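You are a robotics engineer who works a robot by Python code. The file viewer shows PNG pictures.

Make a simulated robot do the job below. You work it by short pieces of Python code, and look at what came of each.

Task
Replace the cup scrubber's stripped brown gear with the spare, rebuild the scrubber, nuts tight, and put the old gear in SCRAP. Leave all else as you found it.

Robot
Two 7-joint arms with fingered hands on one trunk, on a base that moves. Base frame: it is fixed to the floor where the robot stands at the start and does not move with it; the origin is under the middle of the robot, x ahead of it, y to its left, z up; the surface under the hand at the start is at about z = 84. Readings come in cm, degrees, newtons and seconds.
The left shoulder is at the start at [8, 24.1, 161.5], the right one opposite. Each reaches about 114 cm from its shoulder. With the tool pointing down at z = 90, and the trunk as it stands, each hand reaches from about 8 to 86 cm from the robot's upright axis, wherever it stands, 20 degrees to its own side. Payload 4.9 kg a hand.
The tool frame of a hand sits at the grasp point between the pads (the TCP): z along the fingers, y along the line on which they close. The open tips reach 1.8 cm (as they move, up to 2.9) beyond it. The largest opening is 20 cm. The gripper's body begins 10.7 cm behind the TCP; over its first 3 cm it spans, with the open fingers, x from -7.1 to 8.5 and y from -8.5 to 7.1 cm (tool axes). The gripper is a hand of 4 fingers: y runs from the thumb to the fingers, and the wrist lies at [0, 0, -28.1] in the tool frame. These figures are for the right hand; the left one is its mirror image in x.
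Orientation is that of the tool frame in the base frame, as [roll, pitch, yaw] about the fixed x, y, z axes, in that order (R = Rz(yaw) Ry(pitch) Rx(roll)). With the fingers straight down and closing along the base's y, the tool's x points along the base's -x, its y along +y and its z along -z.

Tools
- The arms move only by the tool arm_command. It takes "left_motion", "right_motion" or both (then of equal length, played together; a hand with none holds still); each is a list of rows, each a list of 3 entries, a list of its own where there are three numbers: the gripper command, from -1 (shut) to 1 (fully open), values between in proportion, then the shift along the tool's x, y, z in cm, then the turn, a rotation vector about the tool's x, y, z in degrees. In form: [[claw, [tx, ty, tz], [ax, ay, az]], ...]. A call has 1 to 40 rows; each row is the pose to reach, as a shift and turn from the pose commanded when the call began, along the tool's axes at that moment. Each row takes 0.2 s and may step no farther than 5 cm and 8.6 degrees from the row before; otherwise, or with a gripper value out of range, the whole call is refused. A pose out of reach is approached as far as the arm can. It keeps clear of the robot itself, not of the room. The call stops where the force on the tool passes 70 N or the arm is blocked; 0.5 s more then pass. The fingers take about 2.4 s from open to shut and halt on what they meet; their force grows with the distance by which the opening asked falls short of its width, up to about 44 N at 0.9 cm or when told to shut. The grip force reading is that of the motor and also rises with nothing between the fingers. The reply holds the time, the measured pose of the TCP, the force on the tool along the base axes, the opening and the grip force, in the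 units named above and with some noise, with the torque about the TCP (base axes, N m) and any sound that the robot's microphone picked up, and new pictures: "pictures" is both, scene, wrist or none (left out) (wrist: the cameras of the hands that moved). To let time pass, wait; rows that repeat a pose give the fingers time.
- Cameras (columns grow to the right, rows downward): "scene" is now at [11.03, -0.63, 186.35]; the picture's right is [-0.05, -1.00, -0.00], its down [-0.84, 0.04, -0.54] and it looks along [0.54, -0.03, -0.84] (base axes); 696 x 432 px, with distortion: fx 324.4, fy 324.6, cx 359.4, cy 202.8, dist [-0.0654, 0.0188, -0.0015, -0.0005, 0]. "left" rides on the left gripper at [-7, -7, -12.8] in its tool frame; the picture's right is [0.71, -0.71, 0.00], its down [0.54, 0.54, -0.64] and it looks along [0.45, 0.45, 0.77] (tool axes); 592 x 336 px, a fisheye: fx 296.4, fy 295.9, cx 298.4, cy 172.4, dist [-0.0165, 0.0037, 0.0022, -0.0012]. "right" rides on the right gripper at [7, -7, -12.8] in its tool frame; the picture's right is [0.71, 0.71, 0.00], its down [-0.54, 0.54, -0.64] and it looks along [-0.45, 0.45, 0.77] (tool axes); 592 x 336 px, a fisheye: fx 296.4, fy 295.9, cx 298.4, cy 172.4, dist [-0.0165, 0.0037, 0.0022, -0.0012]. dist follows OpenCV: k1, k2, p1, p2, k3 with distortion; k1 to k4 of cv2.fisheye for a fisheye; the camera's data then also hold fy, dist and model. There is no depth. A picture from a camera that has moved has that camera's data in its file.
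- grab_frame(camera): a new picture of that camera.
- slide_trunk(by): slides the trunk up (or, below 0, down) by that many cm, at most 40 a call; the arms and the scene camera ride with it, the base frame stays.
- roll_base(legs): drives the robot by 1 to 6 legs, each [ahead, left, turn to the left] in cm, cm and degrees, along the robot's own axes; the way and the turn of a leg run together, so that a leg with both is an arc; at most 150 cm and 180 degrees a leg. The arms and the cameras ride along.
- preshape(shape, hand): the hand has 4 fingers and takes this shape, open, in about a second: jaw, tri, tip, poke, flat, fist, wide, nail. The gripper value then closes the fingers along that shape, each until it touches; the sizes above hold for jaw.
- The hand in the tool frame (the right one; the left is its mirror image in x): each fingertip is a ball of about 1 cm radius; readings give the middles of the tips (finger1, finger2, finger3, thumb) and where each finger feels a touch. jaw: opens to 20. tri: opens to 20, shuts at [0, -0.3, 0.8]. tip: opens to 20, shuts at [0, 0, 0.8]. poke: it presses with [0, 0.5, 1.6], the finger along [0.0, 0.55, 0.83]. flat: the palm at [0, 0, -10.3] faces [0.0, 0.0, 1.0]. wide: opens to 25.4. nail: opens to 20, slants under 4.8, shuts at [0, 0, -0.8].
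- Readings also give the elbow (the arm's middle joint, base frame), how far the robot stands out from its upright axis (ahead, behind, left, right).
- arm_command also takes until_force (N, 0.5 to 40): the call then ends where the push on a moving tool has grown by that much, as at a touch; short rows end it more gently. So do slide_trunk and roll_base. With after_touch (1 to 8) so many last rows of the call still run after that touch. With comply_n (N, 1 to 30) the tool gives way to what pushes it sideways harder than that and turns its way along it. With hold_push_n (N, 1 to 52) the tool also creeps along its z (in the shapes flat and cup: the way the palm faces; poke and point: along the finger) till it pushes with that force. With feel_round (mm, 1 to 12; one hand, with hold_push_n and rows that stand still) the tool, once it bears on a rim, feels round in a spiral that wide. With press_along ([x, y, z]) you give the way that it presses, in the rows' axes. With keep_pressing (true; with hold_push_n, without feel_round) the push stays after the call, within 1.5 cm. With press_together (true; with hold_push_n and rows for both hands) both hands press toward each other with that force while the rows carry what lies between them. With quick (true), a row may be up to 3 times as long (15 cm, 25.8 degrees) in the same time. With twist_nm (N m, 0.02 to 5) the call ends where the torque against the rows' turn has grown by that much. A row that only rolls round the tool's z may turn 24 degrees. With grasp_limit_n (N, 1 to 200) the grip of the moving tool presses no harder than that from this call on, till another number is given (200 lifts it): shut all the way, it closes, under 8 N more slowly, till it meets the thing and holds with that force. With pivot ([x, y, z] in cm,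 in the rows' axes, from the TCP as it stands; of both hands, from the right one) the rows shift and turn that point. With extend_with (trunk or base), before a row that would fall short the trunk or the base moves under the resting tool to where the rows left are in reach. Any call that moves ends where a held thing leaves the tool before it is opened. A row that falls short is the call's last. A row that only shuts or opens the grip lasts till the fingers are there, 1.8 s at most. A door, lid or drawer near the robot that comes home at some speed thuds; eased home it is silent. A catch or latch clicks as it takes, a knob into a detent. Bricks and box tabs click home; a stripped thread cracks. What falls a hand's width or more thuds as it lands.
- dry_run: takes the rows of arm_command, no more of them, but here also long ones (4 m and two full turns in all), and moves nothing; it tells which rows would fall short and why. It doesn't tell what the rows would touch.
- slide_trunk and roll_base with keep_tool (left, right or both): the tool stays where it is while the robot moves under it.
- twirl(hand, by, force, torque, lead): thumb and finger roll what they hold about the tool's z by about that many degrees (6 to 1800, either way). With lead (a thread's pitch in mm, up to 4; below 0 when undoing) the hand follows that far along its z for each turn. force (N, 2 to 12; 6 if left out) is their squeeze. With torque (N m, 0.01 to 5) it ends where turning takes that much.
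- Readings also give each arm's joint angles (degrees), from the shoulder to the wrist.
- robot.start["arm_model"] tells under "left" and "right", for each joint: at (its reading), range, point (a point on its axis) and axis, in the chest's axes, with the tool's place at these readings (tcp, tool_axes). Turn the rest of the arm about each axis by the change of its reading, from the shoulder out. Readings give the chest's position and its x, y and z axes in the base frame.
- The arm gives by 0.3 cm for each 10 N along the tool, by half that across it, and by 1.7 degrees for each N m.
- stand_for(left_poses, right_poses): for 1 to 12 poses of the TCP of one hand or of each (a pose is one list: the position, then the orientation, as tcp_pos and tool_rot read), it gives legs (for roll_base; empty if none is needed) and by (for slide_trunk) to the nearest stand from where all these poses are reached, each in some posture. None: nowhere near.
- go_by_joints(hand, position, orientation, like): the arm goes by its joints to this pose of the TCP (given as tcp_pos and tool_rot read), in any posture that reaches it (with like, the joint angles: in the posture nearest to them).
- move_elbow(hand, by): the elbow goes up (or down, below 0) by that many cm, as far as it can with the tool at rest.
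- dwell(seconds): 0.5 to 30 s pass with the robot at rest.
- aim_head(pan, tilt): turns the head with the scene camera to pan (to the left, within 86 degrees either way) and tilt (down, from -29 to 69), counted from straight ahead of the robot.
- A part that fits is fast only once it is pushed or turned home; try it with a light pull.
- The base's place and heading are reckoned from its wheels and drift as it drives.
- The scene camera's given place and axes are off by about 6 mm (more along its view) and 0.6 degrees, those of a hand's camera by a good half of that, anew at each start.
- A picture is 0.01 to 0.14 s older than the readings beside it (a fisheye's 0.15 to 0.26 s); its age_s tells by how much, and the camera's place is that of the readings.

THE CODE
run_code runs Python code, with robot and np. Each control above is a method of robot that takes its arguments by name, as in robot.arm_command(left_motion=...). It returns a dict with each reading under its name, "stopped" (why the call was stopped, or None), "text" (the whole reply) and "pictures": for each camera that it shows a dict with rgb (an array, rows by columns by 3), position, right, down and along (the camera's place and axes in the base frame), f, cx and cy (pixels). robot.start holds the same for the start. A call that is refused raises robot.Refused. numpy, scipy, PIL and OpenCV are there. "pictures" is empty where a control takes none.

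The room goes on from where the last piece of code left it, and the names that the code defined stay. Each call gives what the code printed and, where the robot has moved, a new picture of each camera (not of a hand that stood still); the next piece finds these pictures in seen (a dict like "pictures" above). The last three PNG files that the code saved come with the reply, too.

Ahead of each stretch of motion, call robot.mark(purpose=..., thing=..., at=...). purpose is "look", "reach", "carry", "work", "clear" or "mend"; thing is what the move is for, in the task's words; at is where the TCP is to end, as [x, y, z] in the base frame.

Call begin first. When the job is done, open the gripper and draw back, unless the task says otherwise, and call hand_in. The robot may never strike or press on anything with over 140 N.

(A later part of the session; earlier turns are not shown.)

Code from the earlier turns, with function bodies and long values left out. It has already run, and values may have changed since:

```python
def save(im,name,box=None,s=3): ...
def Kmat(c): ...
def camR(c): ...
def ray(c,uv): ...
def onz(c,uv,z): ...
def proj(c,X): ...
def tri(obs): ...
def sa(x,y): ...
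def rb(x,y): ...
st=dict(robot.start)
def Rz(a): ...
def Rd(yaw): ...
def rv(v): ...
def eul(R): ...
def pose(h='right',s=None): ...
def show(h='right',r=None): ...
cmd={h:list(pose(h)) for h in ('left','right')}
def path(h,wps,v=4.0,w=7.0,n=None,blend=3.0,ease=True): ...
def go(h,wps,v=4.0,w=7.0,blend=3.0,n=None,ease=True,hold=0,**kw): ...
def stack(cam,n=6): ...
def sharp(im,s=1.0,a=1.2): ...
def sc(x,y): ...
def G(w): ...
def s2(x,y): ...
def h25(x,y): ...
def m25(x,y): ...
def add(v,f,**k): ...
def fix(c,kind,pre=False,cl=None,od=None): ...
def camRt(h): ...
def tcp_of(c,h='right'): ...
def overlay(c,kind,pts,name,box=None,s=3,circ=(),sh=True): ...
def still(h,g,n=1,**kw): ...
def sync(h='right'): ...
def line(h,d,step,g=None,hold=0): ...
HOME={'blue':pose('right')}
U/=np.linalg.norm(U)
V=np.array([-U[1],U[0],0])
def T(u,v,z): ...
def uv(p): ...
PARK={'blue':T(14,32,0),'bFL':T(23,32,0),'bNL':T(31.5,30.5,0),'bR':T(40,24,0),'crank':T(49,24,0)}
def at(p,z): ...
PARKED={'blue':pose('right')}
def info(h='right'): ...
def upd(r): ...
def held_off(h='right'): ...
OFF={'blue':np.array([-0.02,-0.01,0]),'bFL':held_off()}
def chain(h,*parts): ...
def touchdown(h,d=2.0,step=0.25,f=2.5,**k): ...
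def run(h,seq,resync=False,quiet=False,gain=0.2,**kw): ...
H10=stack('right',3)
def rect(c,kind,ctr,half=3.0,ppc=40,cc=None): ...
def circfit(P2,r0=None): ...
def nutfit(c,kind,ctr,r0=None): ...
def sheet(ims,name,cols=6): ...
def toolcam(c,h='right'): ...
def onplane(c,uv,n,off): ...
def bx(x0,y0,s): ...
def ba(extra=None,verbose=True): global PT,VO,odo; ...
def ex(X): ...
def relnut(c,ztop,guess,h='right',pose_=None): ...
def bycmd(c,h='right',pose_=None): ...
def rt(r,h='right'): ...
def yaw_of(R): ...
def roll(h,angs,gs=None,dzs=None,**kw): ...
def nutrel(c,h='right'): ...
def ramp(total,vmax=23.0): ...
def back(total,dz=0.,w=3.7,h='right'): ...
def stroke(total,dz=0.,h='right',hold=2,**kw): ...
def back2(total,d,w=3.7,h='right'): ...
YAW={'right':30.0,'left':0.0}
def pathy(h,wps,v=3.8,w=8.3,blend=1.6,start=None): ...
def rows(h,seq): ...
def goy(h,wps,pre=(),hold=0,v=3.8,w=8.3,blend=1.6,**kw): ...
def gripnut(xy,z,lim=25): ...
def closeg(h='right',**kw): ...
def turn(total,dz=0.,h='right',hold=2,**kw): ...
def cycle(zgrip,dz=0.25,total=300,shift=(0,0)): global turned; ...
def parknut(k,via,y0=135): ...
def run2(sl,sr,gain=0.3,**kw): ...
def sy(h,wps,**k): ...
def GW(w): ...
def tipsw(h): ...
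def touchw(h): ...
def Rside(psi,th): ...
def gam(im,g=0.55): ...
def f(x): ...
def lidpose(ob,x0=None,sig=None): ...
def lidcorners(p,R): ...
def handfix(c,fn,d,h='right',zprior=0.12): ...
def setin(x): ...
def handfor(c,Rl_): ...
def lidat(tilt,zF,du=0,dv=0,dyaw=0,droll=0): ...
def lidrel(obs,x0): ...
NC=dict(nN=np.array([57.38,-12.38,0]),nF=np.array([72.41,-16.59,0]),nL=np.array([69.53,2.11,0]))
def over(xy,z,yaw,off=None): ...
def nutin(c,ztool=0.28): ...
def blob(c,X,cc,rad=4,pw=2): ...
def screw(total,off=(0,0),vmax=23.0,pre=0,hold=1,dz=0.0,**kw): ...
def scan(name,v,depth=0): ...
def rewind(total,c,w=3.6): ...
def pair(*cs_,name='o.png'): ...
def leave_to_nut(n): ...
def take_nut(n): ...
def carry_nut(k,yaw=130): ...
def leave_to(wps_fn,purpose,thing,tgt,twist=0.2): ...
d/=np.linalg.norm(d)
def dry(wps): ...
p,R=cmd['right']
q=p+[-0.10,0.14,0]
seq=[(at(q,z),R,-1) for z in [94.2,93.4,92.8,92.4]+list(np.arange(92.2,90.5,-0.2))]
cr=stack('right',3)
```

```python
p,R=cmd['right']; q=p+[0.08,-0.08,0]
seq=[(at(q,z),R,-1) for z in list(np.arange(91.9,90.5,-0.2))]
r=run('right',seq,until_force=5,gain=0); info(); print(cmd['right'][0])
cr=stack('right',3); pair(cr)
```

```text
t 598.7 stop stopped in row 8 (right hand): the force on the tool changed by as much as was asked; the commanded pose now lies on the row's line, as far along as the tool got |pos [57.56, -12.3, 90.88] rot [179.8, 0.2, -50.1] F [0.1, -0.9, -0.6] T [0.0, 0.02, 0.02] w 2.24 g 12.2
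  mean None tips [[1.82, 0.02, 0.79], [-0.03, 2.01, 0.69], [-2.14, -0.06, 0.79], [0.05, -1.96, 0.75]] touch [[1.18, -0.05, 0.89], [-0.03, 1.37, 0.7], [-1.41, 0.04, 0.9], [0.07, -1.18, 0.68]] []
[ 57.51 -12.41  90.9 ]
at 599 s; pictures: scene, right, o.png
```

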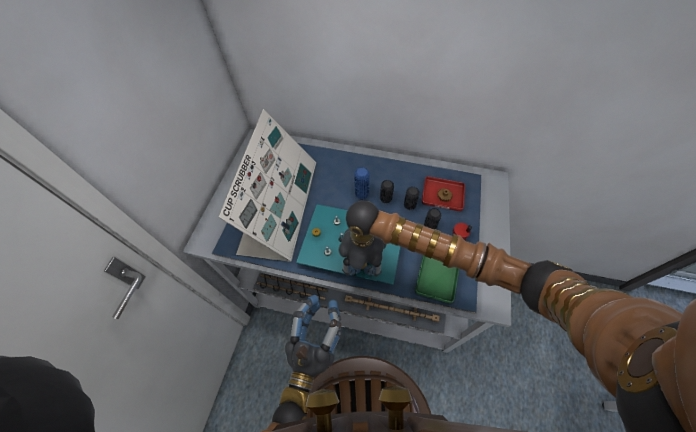

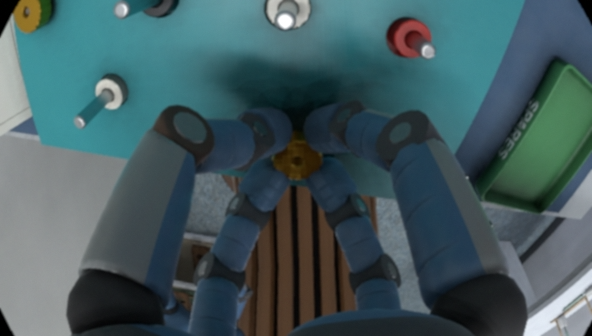

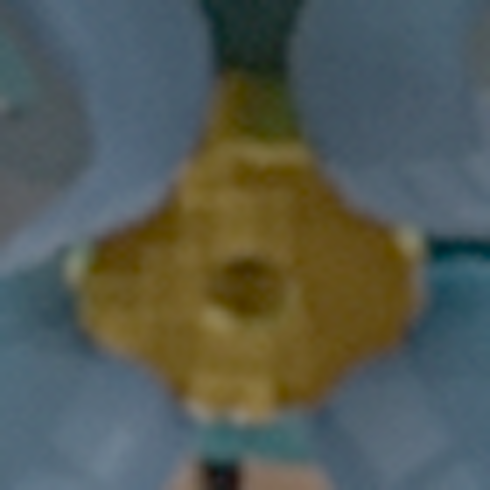

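```python
robot.mark(purpose='work',thing='nut',at=at(NC['nN'],90.85).round(1).tolist())
YAW['right']=130; o=held_off(); C=at(cmd['right'][0]+cmd['right'][1]@o,90.92); print(C)
turned=screw(298,off=o,hold=2,hold_push_n=3,twist_nm=0.15)
r=run('right',line('right',[0,0,0.3],0.15,hold=2),gain=0); F=np.array(st['right_mean force']); print(F)
if F[2]<-2.5 and turned>297:
    for i in range(2):
        o=rewind(298,C); C[:2]=(0.5*C+0.5*(cmd['right'][0]+cmd['right'][1]@o))[:2]
        an=screw(298,off=o,hold=2,dz=0.08,twist_nm=0.12); turned+=an
        if an<297: break
    print(turned,C)
cb=stack('right',3); pair(cr,cb)
```

```text
[ 57.39 -12.31  90.92]
t 603.6 stop None |pos [57.67, -12.36, 90.81] rot [-179.9, 0.2, 11.7] F [-3.8, -2.7, 3.1] T [-0.01, 0.03, 0.02] w 2.09 g 12.0
   turned 298 mean [-2.88, -2.18, 2.33] off [-0.17  0.07  0.  ] []
t 604.4 stop None |pos [57.66, -12.36, 90.85] rot [-179.9, 0.3, 11.7] F [-2.2, -1.5, -2.1] T [0.01, -0.01, 0.02] w 2.08 g 12.0
[-2.67 -1.99 -2.46]
at 604 s; pictures: scene, right, o.png
```

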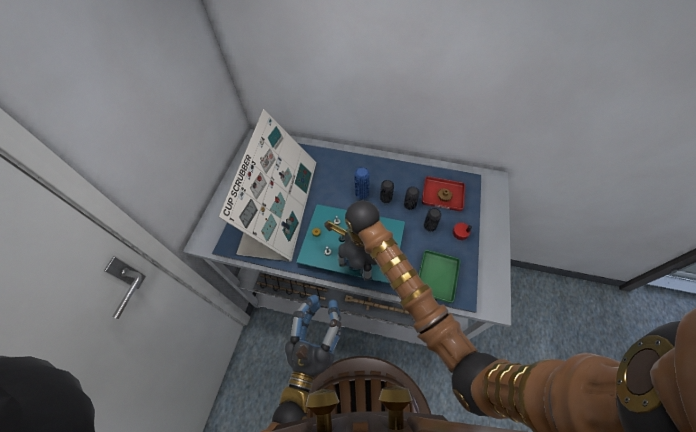

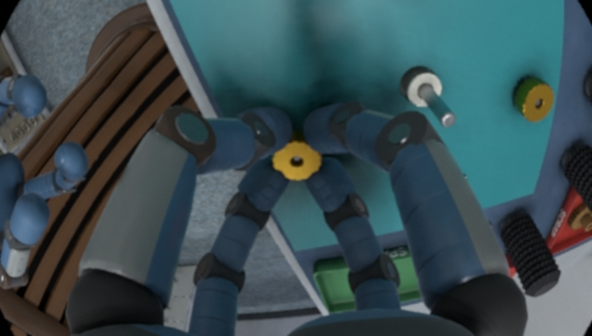

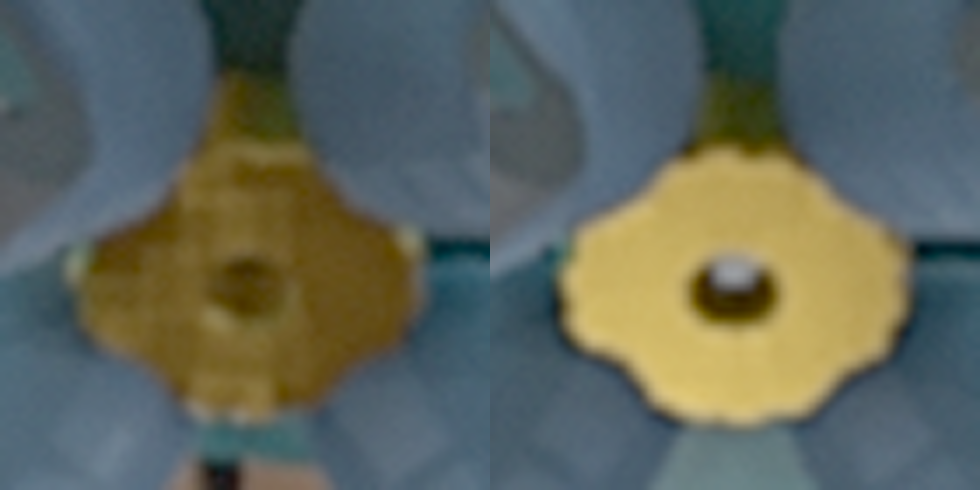

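```python
C=np.array([57.39,-12.35,90.92])
for i in range(2):
    o=rewind(298,C); C[:2]=(0.5*C+0.5*(cmd['right'][0]+cmd['right'][1]@o))[:2]
    an=screw(298,off=o,hold=2,dz=0.08,twist_nm=0.12); turned+=an
    if an<297: break
print(turned,C)
if an>=297:
    o=rewind(298,at(C,90.87)); ca=stack('right',3)
    an=screw(300,off=o,hold=2,dz=0.06,vmax=9,twist_nm=0.11); turned+=an; print(turned)
cb=stack('right',3); pair(ca,cb)
```

```text
regrip [ 57.39 -12.35  90.92] off [-0.05  0.03  0.  ] -> [ 57.33 -12.33  90.92] w 2.27 g 9.5 F [-0.28, 0.0, -0.06] T [0.0, 0.04, 0.02]
t 616.1 stop None |pos [57.44, -12.29, 90.56] rot [179.9, -0.1, 11.7] F [-0.5, -2.8, 0.1] T [-0.08, 0.01, 0.02] w 2.08 g 11.8
   turned 298 mean [0.31, -1.48, -0.05] off [-0.04 -0.01  0.  ] []
  regrip [ 57.36 -12.34  90.92] off [0.01 0.08 0.  ] -> [ 57.31 -12.4   90.92] w 2.38 g 11.8 F [0.7, -0.19, 0.31] T [0.05, -0.04, -0.03]
t 626.2 stop None |pos [57.46, -12.27, 90.68] rot [179.8, 0.0, 11.6] F [2.3, 2.7, -0.9] T [0.01, 0.01, 0.03] w 2.4 g 12.0
   turned 298 mean [2.83, 3.25, -0.25] off [-0.04  0.07  0.  ] []
894 [ 57.34 -12.37  90.92]
  regrip [ 57.34 -12.37  90.87] off [-0.04 -0.01  0.  ] -> [ 57.32 -12.33  90.87] w 2.05 g 11.1 F [0.6, 0.18, 0.34] T [-0.01, -0.03, 0.0]
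t 640.4 stop stopped in row 33 (right hand): the torque grew by the amount asked; the commanded pose is now the measured one |pos [57.45, -12.26, 90.5] rot [-179.9, 0.1, 35.1] F [1.0, -2.0, -0.2] T [0.02, -0.02, 0.17] w 2.13 g 11.9
   turned 274.9 mean None off [ 0.03 -0.02  0.  ] []
1168.9
at 640 s; pictures: scene, right, o.png
```

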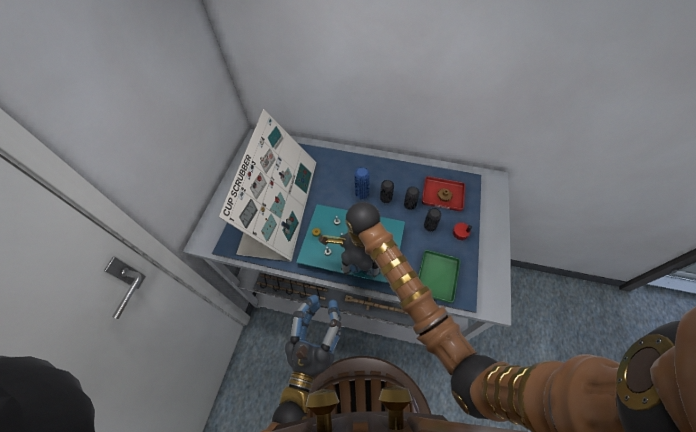

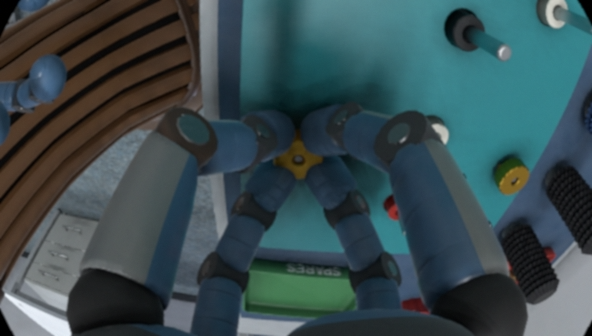

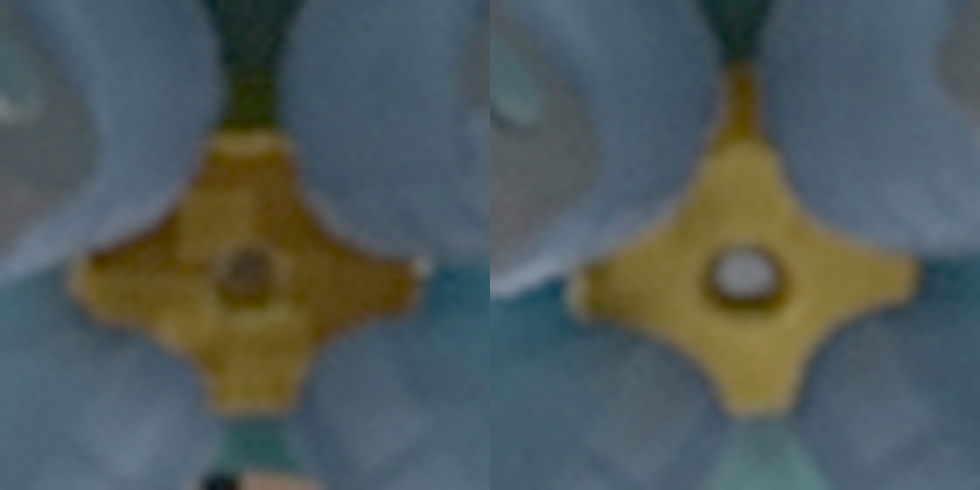

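```python
an=screw(7,off=(0,0),hold=2,vmax=2.5,twist_nm=0.05); turned+=an; info()
cr=stack('right',4); pair(cb,cr)
print(PARK.get('crank') if isinstance(PARK,dict) else PARK); print(PARKED); print(HOME); print(OFF)
cs=stack('scene',6); save(sharp(cs['rgbf']),'s.png',(340,160,490,260),8)
save(sharp(H10['rgbf']) if 'rgbf' in H10 else H10['rgb'],'r.png',(180,60,420,260),4)
```

```text
t 641.5 stop stopped in row 4 (right hand): the torque grew by the amount asked; the commanded pose is now the measured one |pos [57.48, -12.27, 90.5] rot [-179.9, 0.2, 31.2] F [0.8, -1.8, 0.0] T [0.01, 0.02, 0.29] w 2.18 g 12.7
   turned 3.9 mean None off [0.04 0.06 0.  ] []
  mean None tips [[1.75, -0.07, 0.57], [0.1, 1.81, 0.57], [-1.68, 0.09, 0.62], [0.03, -1.7, 0.74]] touch [[1.33, 0.04, 0.55], [-0.03, 1.29, 0.62], [-1.45, 0.14, 0.6], [0.16, -1.35, 0.68]] []
[ 69.22 -46.92   0.  ]
{'blue': (array([ 86.88, -13.92,  97.29]), array([[-0.87, -0.5 ,  0.  ],
       [-0.5 ,  0.87, -0.  ],
       [ 0.  , -0.  , -1.  ]])), 'bFL': (array([ 84.45, -22.77,  93.47]), array([[-0.87, -0.5 ,  0.  ],
       [-0.5 ,  0.87, -0.  ],
       [ 0.  , -0.  , -1.  ]])), 'bR': (array([ 81.07, -31.07,  93.22]), array([[-0.87, -0.5 , -0.  ],
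       [-0.5 ,  0.87,  0.  ],
       [ 0.  ,  0.  , -1.  ]])), 'bNL': (array([ 72.11, -36.65,  93.29]), array([[-0.87, -0.5 ,  0.  ],
       [-0.5 ,  0.87,  0.  ],
       [-0.  ,  0.  , -1.  ]])), 'crank': (array([ 69.16, -46.96,  87.13]), array([[-0.87, -0.5 , -0.  ],
       [-0.5 ,  0.87,  0.  ],
       [ 0.  ,  0.  , -1.  ]])), 'nN': (array([ 46.84, -52.53,  85.9 ]), array([[-0.87, -0.5 , -0.  ],
       [-0.5 ,  0.87, -0.  ],
       [-0.  , -0.  , -1.  ]])), 'nF': (array([ 53.12, -54.3 ,  86.09]), array([[-0.87, -0.5 ,  0.  ],
       [-0.5 ,  0.87,  0.  ],
       [ 0.  ,  0.  , -1.  ]])), 'nL': (array([ 59.37, -56.06,  85.9 ]), array([[-0.87, -0.5 ,  0.  ],
       [-0.5 ,  0.87,  0.  ],
       [ 0.  ,  0.  , -1.  ]]))}
{'blue': (array([ 67.44,  -6.51, 101.93]), array([[-0.87, -0.5 , -0.  ],
       [-0.5 ,  0.87,  0.  ],
       [ 0.  ,  0.  , -1.  ]])), 'bFL': (array([73.71, -4.79, 97.93]), array([[-0.87, -0.5 ,  0.  ],
       [-0.5 ,  0.87, -0.  ],
       [ 0.  , -0.  , -1.  ]])), 'bR': (array([ 65.53, -12.83,  97.84]), array([[-0.87, -0.5 , -0.  ],
       [-0.5 ,  0.87,  0.  ],
       [ 0.  ,  0.  , -1.  ]])), 'bNL': (array([62.86, -1.43, 97.95]), array([[-0.87, -0.5 ,  0.  ],
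       [-0.5 ,  0.87,  0.  ],
       [-0.  ,  0.  , -1.  ]])), 'crank': (array([ 63.85, -18.59,  91.75]), array([[-0.87, -0.5 , -0.  ],
       [-0.5 ,  0.87,  0.  ],
       [ 0.  ,  0.  , -1.  ]])), 'gear': (array([73.66, -4.73, 89.5 ]), array([[-0.88,  0.47,  0.  ],
       [ 0.47,  0.88,  0.  ],
       [ 0.  ,  0.  , -1.  ]]))}
{'blue': array([-0.02, -0.01,  0.  ]), 'bFL': array([0.09, 0.28, 0.  ]), 'bR': array([0.  , 0.19, 0.  ]), 'bNL': array([ 0.11, -0.09,  0.  ]), 'crank': array([0.19, 0.04, 0.  ]), 'nN': array([0.  , 0.06, 0.  ]), 'gear': array([0.01, 0.09, 0.  ]), 'spare': array([-0.01, -0.05,  0.  ])}
at 641 s; pictures: scene, right, o.png, s.png, r.png
```

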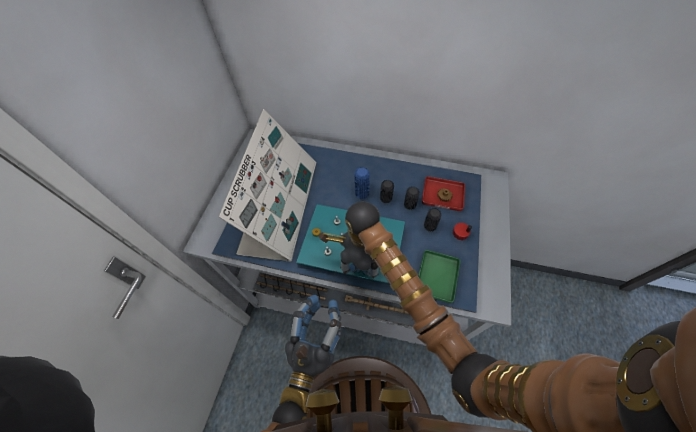

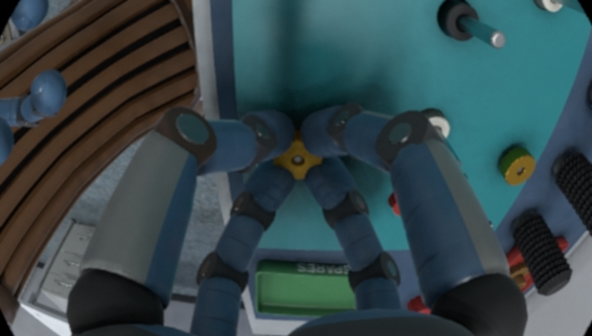

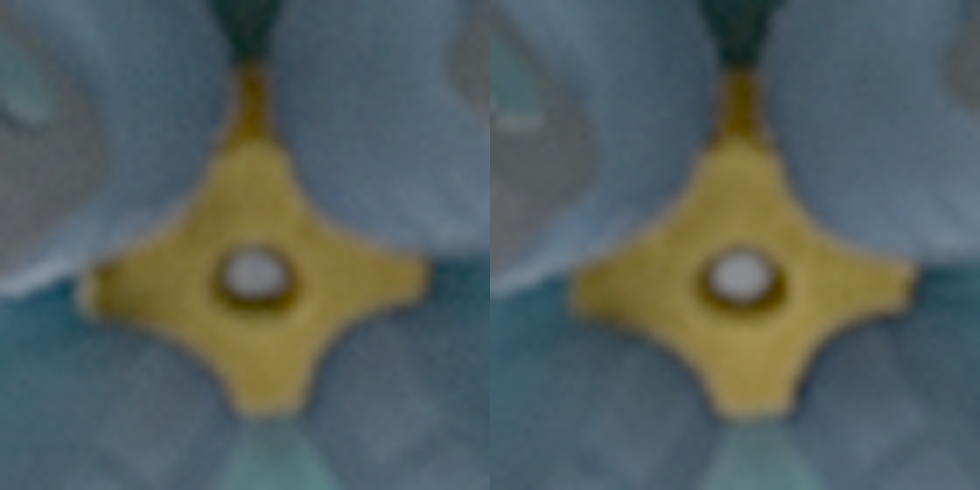

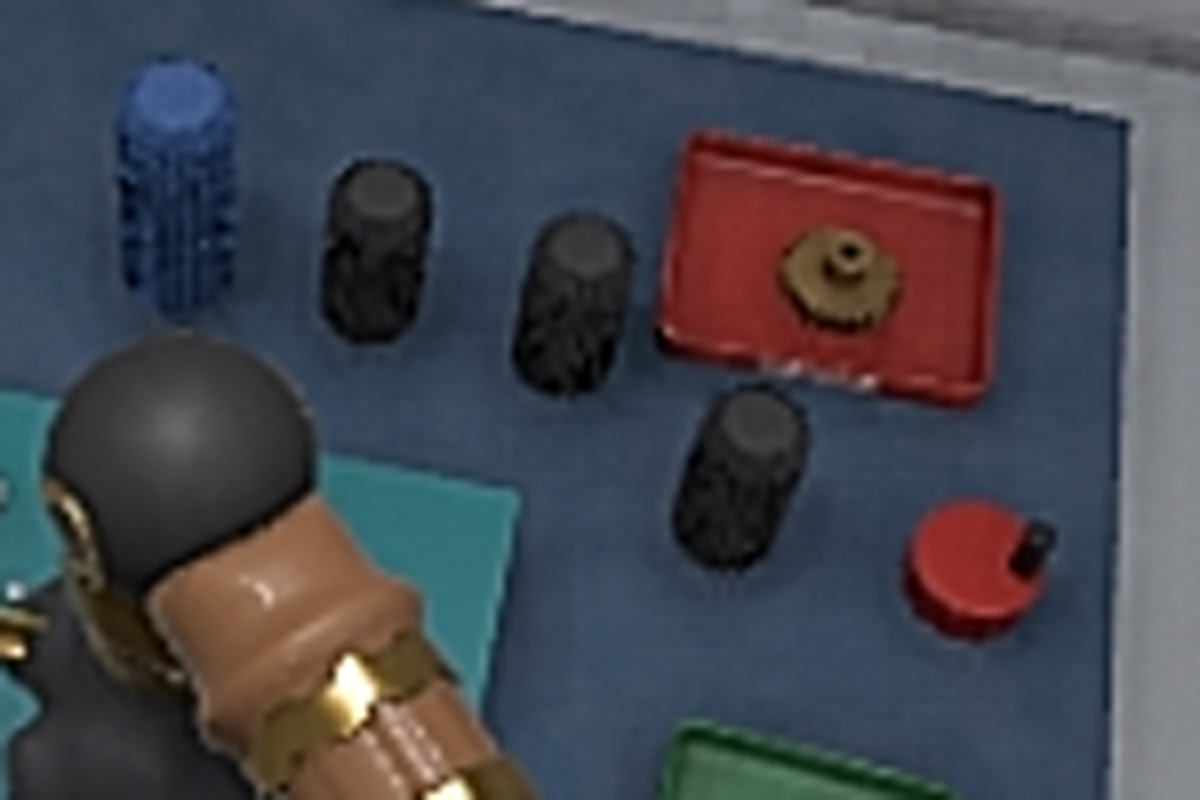

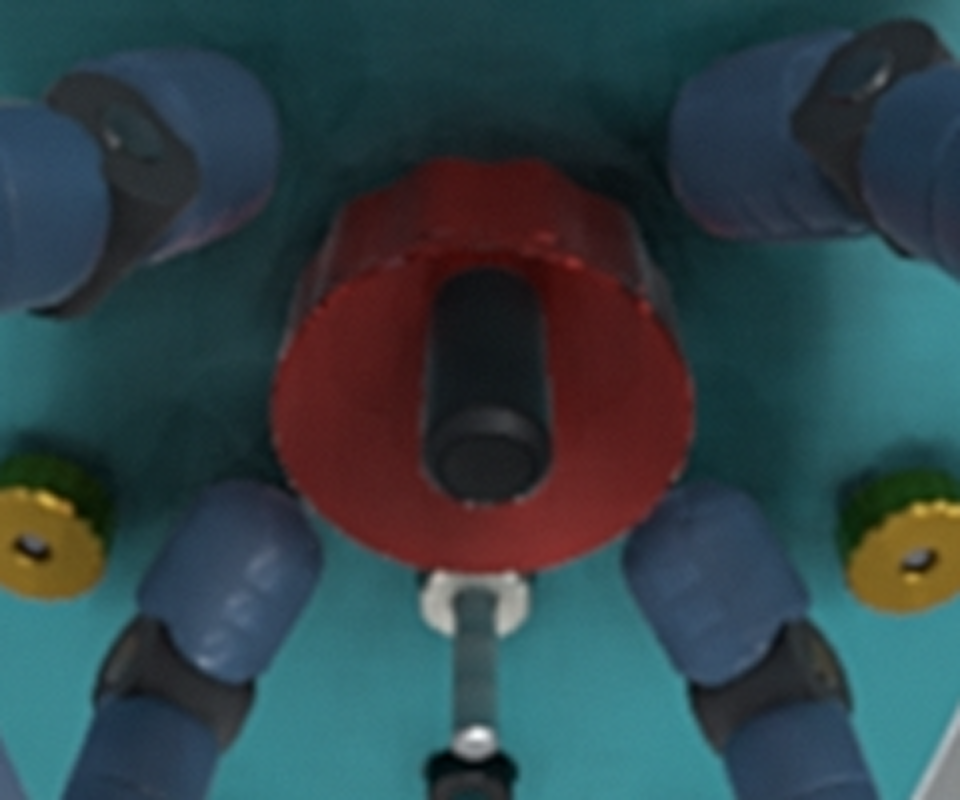

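```python
ck=PARKED['crank'][0]+Rd(30)@OFF['crank']; print(ck,uv(ck))
leave_to(lambda p,y:[(at(p,94),y+8,G(3.8)),(at(p,99)+2*U+1*V,y+30,G(4.5)),(at(ck,99.5)-4*V-1*U,15,G(7.8)),(at(ck,95),30,G(7.8)),(at(ck,90),30,G(7.8))],'reach','crank',ck,twist=0.27)
print(st['right_joint angles'],st['right_elbow'])
cr=stack('right',4); overlay(bycmd(cr,'right'),'right',[at(ck,87.35)],'r.png',(200,40,400,220),5,circ=[(at(ck,87.35),2.65)])
```

```text
[ 68.98 -47.02  87.13] [50.66 23.8  87.13]
  resid [ 0.2  -0.03 -0.03] cam [-0.    0.06  0.11]
t 648.4 stop None |pos [69.18, -47.05, 89.97] rot [179.9, -0.1, -149.8] F [0.5, 0.5, 0.2] T [-0.04, 0.04, 0.01] w 7.6 g 0.0
[58.7, 17.0, -57.9, 84.6, 14.3, -93.8, -121.4] [27.58, -45.18, 119.65]
at 648 s; pictures: scene, right, r.png
```

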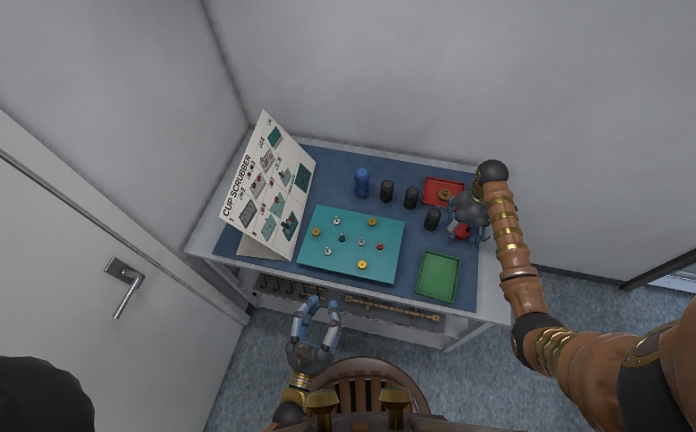

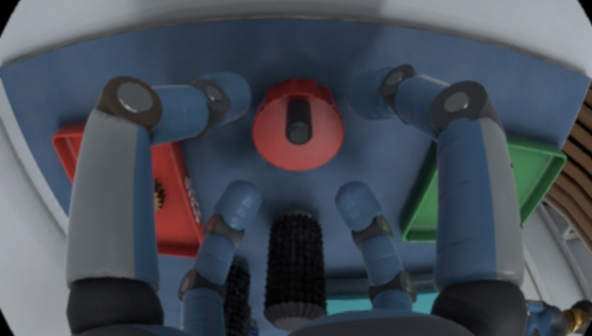

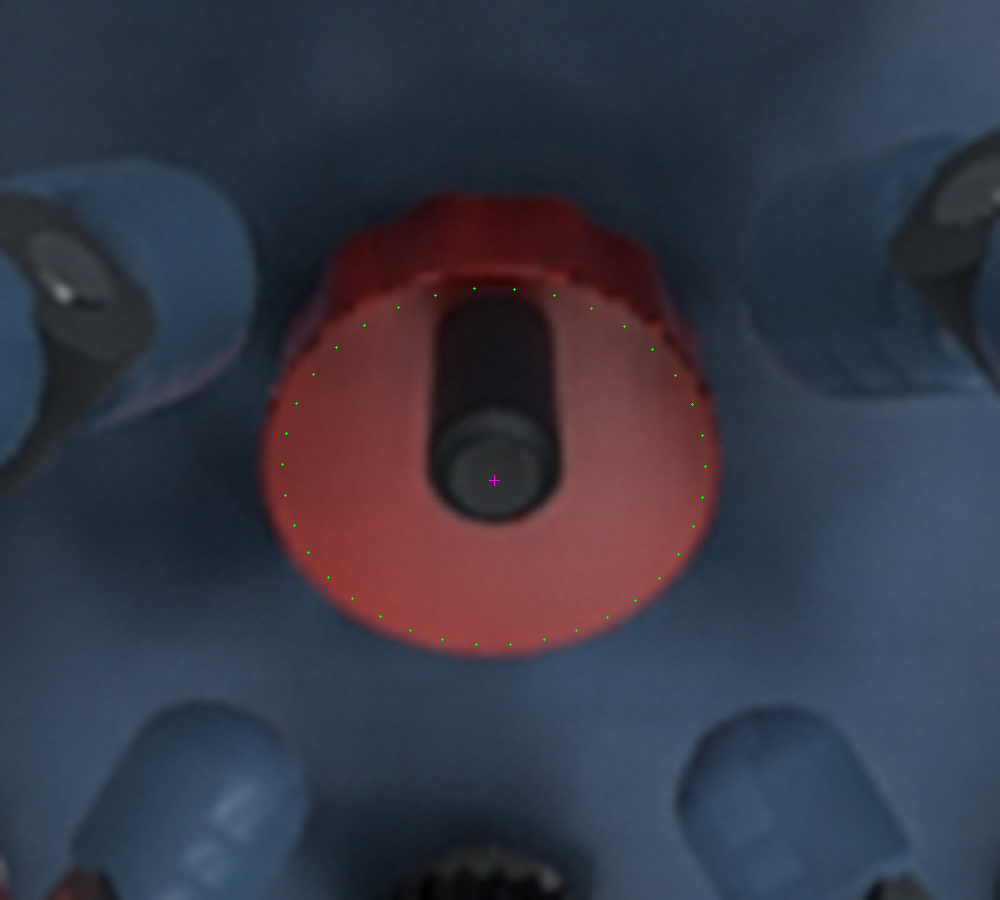

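```python
p,R=cmd['right']; n=p+[0.03,-0.02,0]; R1=Rd(30); g=G(7.6)
r=run('right',[(at(n,z),R1,g) for z in (89.0,88.1,87.5,87.2)],gain=0)
closeg(grasp_limit_n=20); info(); NOFF=held_off(); cg=stack('right',3)
if 5<st['right_width']<6.3:
    c0=HOME['crank'][0]+Rd(30)@OFF['crank']; q=over(c0,95.0,30); print(c0,q)
    robot.mark(purpose='carry',thing='crank',at=at(q,91.75).round(1).tolist())
    r=goy('right',[(at(n,92),30,-1),(T(48,18,98),30,-1),(at(q,98),30,-1),(q,30,-1)],hold=2,blend=2.0); info()
    cr=stack('right',6); overlay(bycmd(cr,'right'),'right',[PT[k] for k in ('pC','pR','pB','pFL','pNL','sF','sN','sL','hFL','hNL','cFR','cNR')],'r.png',None,2.5)
    cl_=stack('left',6); save(sharp(cl_['rgbf']),'l.png',(335,0,435,90),9)
```

```text
resid [ 0.14  0.04 -0.03] cam [-0.05  0.11  0.11]
t 649.5 stop None |pos [69.17, -47.0, 87.17] rot [179.9, -0.1, -149.8] F [0.4, -0.9, 0.1] T [0.0, -0.02, 0.03] w 7.57 g 0.1
  grip w 5.05 g 20.3 off(world) [ 0.01 -0.07  0.  ] F [-0.13, 0.13, -0.06]
  mean [-0.13, 0.13, -0.06] tips [[3.38, -0.01, 0.8], [-0.04, 3.29, 0.75], [-3.32, 0.02, 0.86], [-0.01, -3.42, 0.71]] touch [[2.79, -0.1, 0.79], [-0.12, 2.71, 0.83], [-2.51, 0.05, 0.83], [0.08, -2.8, 0.68]] []
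[ 63.68 -18.66  91.75] [ 63.67 -18.58  95.  ]
  resid [ 0.03 -0.04  0.  ] cam [-0.11 -0.04  0.12]
t 654.3 stop None |pos [63.7, -18.62, 95.0] rot [179.9, -0.1, -149.8] F [-0.1, -0.4, -0.9] T [0.01, -0.01, -0.02] w 5.03 g 19.9
  mean [-0.05, -0.03, -0.99] tips [[3.38, -0.01, 0.8], [0.09, 3.35, 0.72], [-3.32, 0.02, 0.86], [-0.01, -3.42, 0.71]] touch [[2.78, -0.13, 0.81], [0.0, 2.77, 0.75], [-2.57, 0.13, 0.81], [0.1, -2.8, 0.68]] []
at 654 s; pictures: scene, right, r.png, l.png
```

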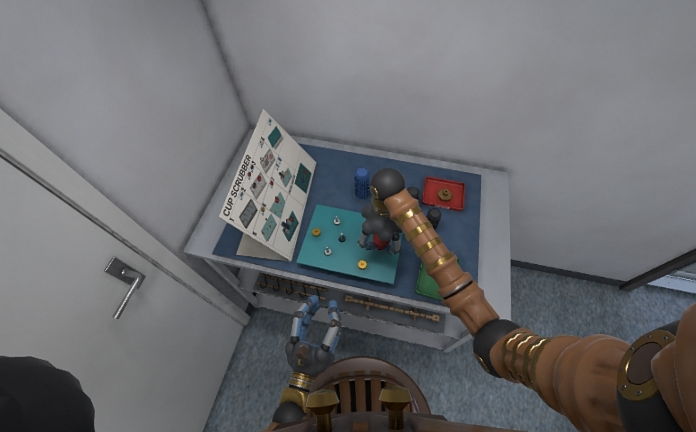

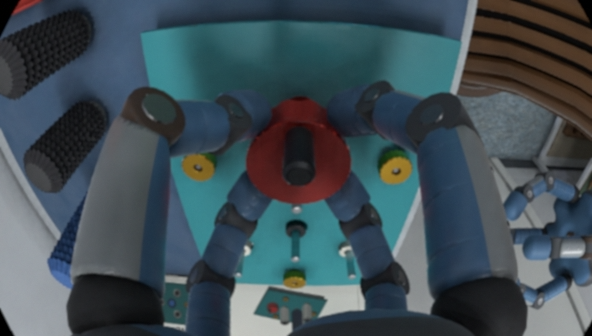

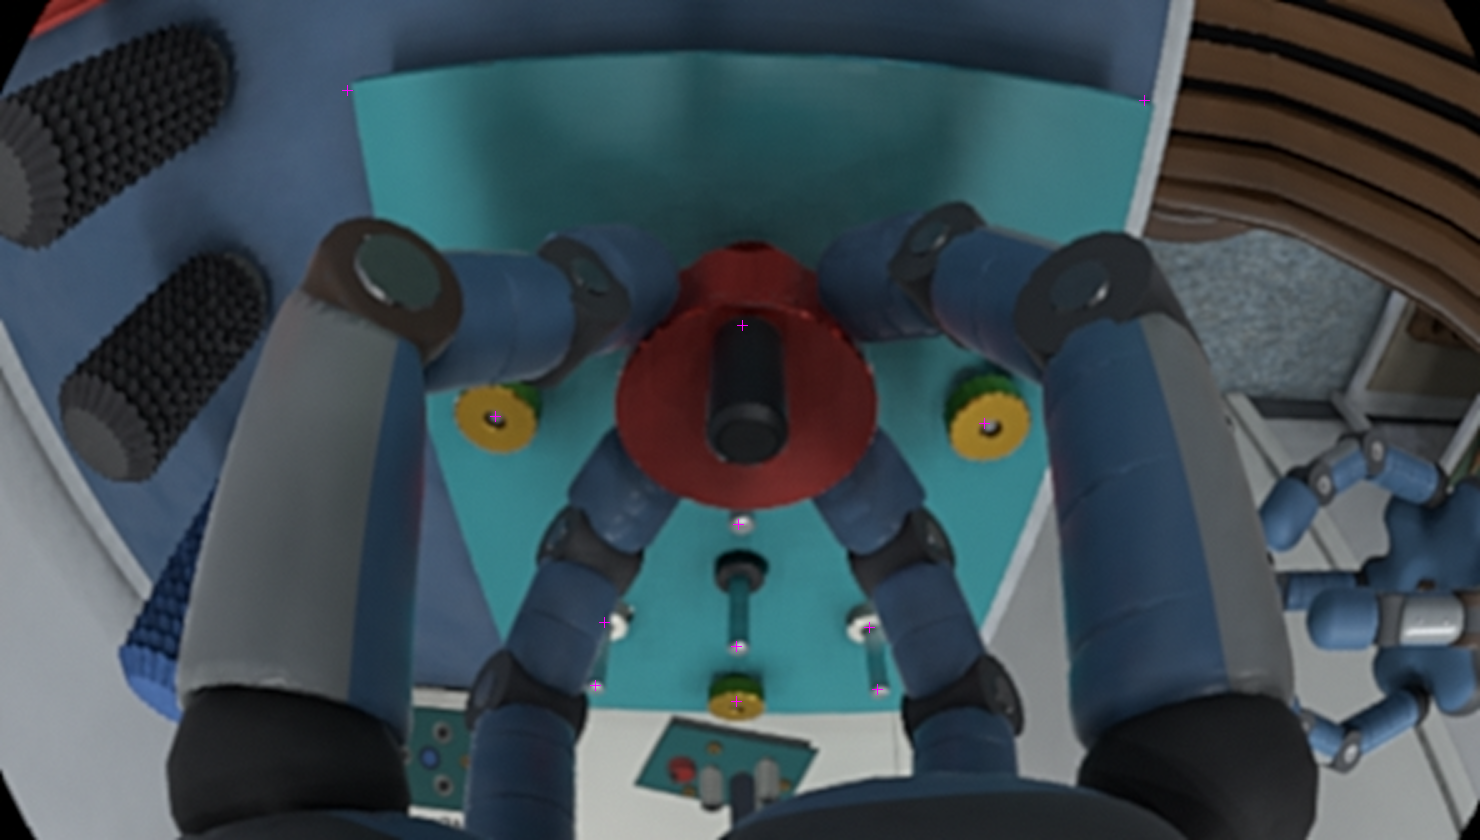

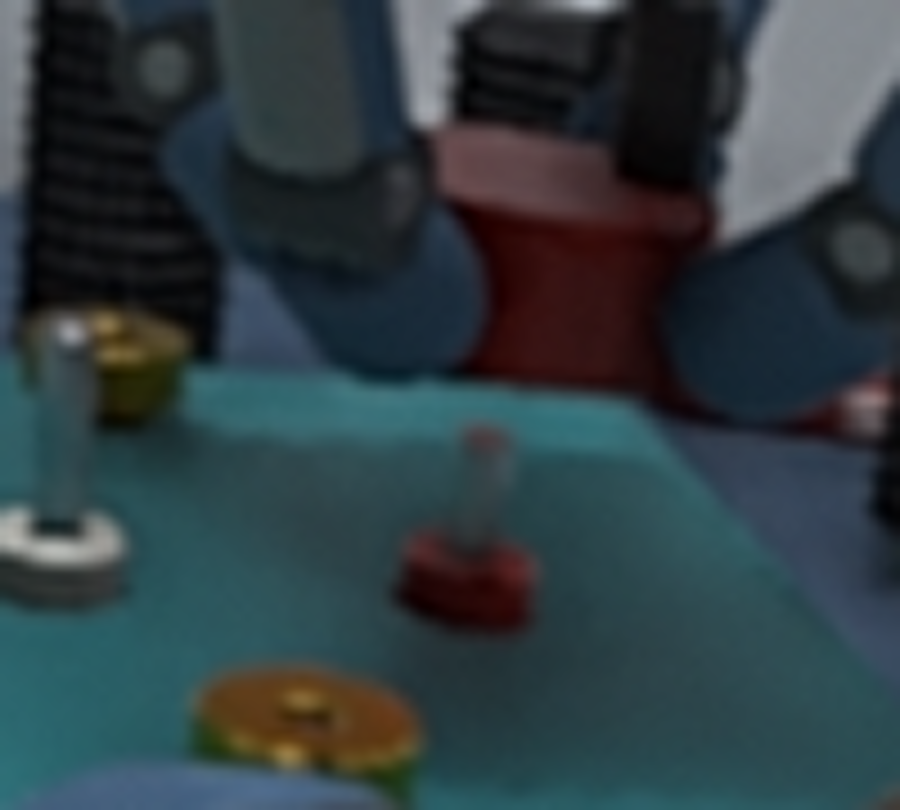

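```python
xo=handfix(cr,h25,dict(pR=(742,523),pB=(739,648),pNL=(879,690),pFL=(596,686),sF=(495,417),sN=(990,424)))
p,R=cmd['right']; print('held',held_off(), 'crank axis',p+xo[:3]+R@held_off(),'pin',PT['pC'])
# crank top circle relative to the hand
cc=fix(bycmd(cr,'right'),'right')
E=[(616,400),(877,402),(746,508),(650,472),(842,474),(634,349),(860,349)]
for zt in (0.0,-0.2,-0.4):
    X=onz(cc,[h25(*e) for e in E],p[2]-zt); cxy,rr,er=circfit(X[:,:2],None); print(zt,cxy-p[:2],rr,er)
print(R@held_off())
```

```text
hand offset [ 0.13  0.08 -0.13  0.02  0.03  0.04] res [-0.8  1.6  0.  -0.7  0.5  0.5  0.2  0.4  1.1 -1.2 -0.9 -0.8]
held [ 0.03 -0.03  0.  ] crank axis [ 63.78 -18.56  94.88] pin [ 63.76 -18.64  91.67]
0.0 [0.03 0.25] 2.937042809485317 0.006655675984755582
-0.2 [-0.01  0.1 ] 2.891707417541196 0.006596977126897219
-0.4 [-0.05 -0.05] 2.8463743398718786 0.006538294155252977
[-0.01 -0.05  0.  ]
at 654 s; pictures: none, as the robot has not moved
```

```python
q=p+[-0.02,-0.06,0]
seq=[(at(q,z),R,-1) for z in [94.6,94.25]+list(np.arange(94.0,91.3,-0.25))]
r=run('right',seq,until_force=4,gain=0); info(); print(cmd['right'][0])
cl_=stack('left',6); save(sharp(cl_['rgbf']),'l.png',(335,0,435,90),9)
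```

```text
t 656.2 stop stopped in row 7 (right hand): the force on the tool changed by as much as was asked; the commanded pose now lies on the row's line, as far along as the tool got |pos [63.73, -18.65, 93.52] rot [179.9, -0.1, -149.8] F [1.1, 0.3, -0.2] T [0.01, -0.01, -0.04] w 4.98 g 19.9
  mean None tips [[3.09, 0.02, 0.75], [0.11, 3.0, 0.58], [-3.0, -0.04, 0.6], [0.02, -3.05, 0.62]] touch [[2.78, -0.12, 0.65], [0.01, 2.64, 0.67], [-2.58, 0.0, 0.66], [0.08, -2.74, 0.53]] []
[ 63.64 -18.65  93.5 ]
at 656 s; pictures: scene, right, l.png
```

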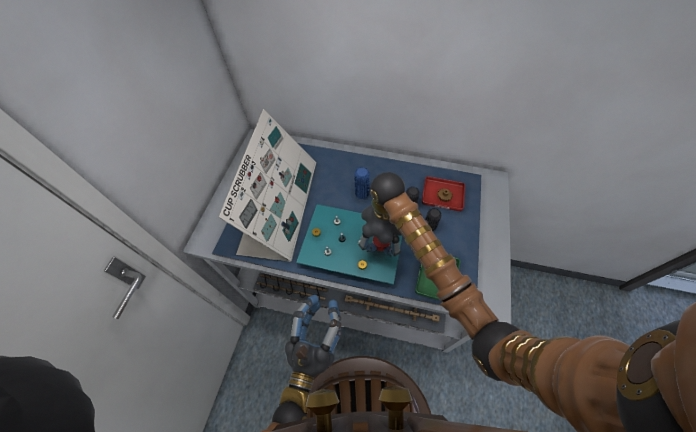

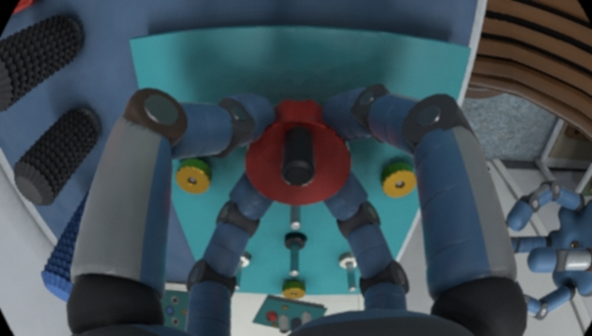

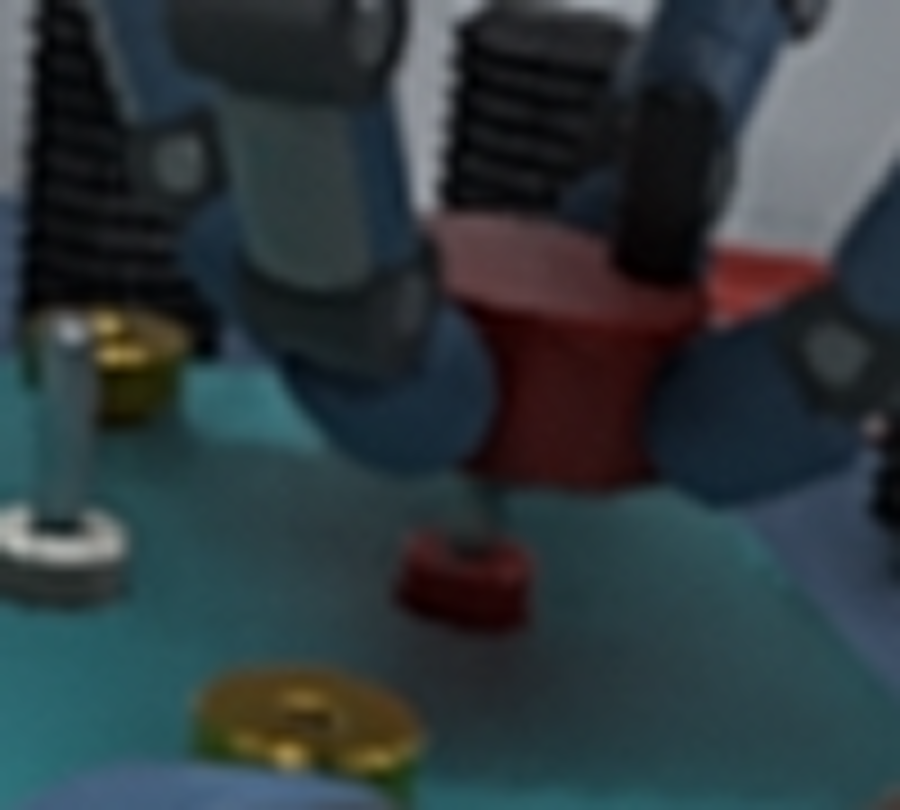

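```python
robot.mark(purpose='work',thing='crank',at=at(q,91.7).round(1).tolist())
Rk=cmd['right'][1].copy()
r=still('right',-1,3,hold_push_n=10,feel_round=3); info(); print([l for l in r['text'].split('\n') if 'went' in l or 'stopped' in l or 'click' in l]); print(cmd['right'][0])
cl_=stack('left',6); save(sharp(cl_['rgbf']),'l.png',(335,0,435,90),9)
```

```text
t 662.6 stop stopped in row 3 (right hand): it sank and bears again, or is held from two sides; the commanded pose is now the measured one |pos [63.82, -18.43, 91.62] rot [-179.9, -1.5, -149.8] F [-0.6, 1.1, -0.3] T [0.02, 0.02, 0.01] w 4.95 g 20.2
  mean [-0.26, 0.48, 3.58] tips [[3.14, 0.21, 0.68], [0.09, 2.83, 0.59], [-3.02, -0.22, 0.6], [0.02, -3.05, 0.62]] touch [[2.79, 0.07, 0.96], [0.0, 2.63, 0.66], [-2.61, 0.05, 1.0], [-0.05, -2.88, 0.6]] []
['the right tool went since the first touch: [0.2, 0.18, -1.93]', 'stopped in row 3 (right hand): it sank and bears again, or is held from two sides; the commanded pose is now the measured one']
[ 63.82 -18.43  91.62]
at 663 s; pictures: scene, right, l.png
```

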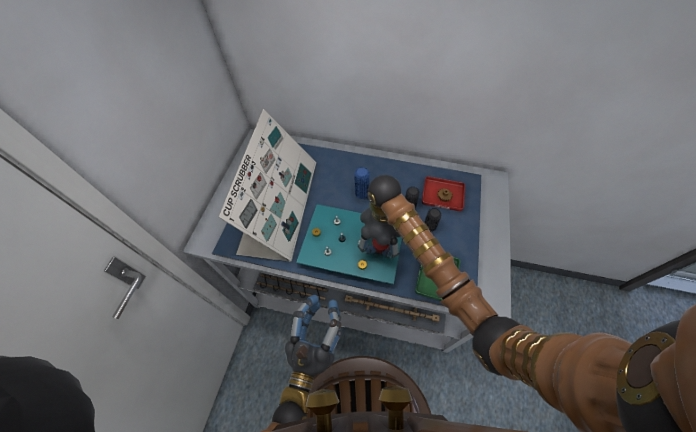

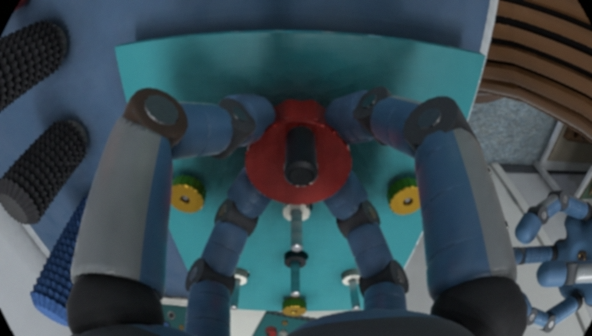

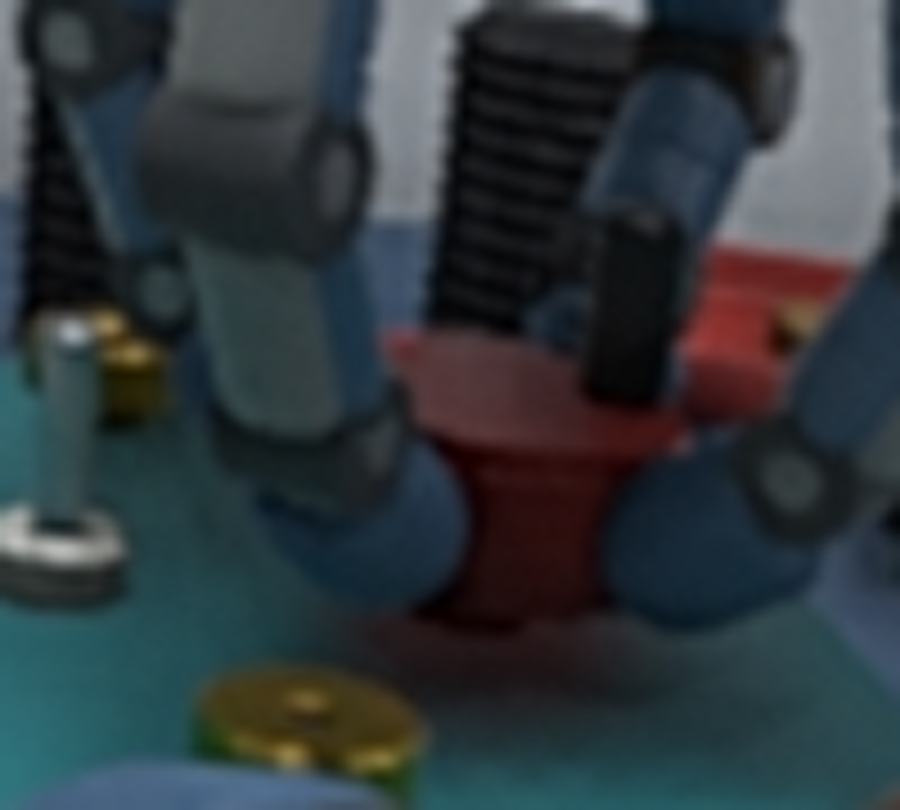

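```python
r=run('right',line('right',[0,0,0.2],0.1,hold=3),gain=0); info()
cl_=stack('left',6); save(sharp(cl_['rgbf']),'l.png',(335,0,435,90),9)
```

```text
t 663.7 stop None |pos [63.89, -18.41, 91.65] rot [-179.9, -1.5, -149.8] F [1.7, 2.4, -1.2] T [0.07, -0.03, 0.02] w 4.95 g 20.5
  mean [0.6, 1.68, -1.47] tips [[3.14, 0.21, 0.68], [0.09, 2.83, 0.59], [-3.02, -0.22, 0.6], [0.02, -3.05, 0.62]] touch [[2.8, 0.08, 0.77], [0.02, 2.56, 0.68], [-2.51, -0.05, 0.91], [0.01, -2.81, 0.56]] []
at 664 s; pictures: scene, l.png
```

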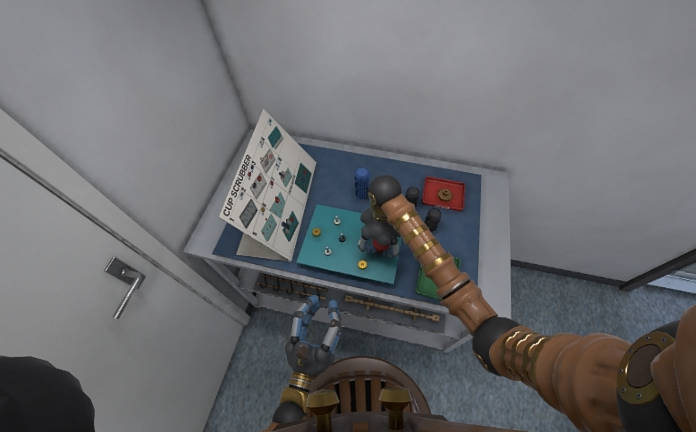

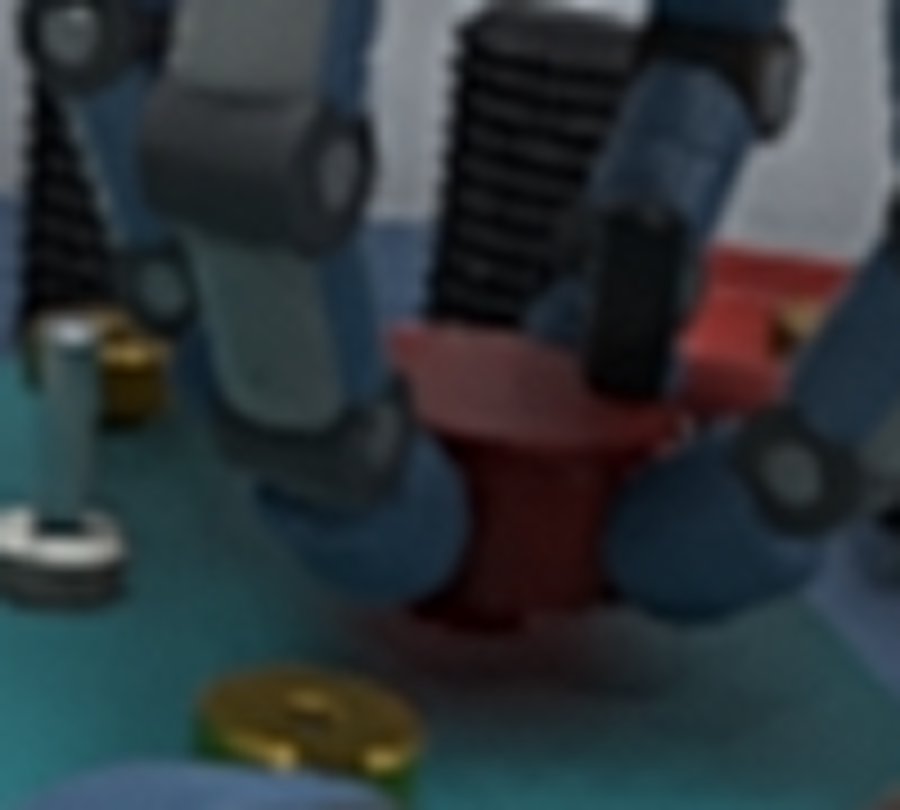

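```python
p,R=cmd['right']
seq=[(p+[0.01,0.04,-d],R,-1) for d in (0.2,0.4,0.6,0.8,1.0)]
r=run('right',seq+[seq[-1]]*3,gain=0); info(); print([l for l in r['text'].split('\n') if 'sound' in l or 'click' in l or 'hear' in l])
cl_=stack('left',6); save(sharp(cl_['rgbf']),'l.png',(335,0,435,90),9)
```

```text
t 665.4 stop None |pos [63.71, -18.48, 91.49] rot [-179.9, -1.2, -149.7] F [-3.1, 0.9, 19.5] T [0.1, 0.03, 0.02] w 4.93 g 19.7
  mean [-2.35, 0.94, 19.37] tips [[3.14, 0.21, 0.68], [0.09, 2.83, 0.59], [-2.87, -0.21, 0.62], [0.02, -3.05, 0.62]] touch [[2.83, 0.02, 0.95], [-0.02, 2.59, 0.78], [-2.62, 0.01, 1.11], [0.07, -2.88, 0.57]] []
[]
at 665 s; pictures: scene, l.png
```

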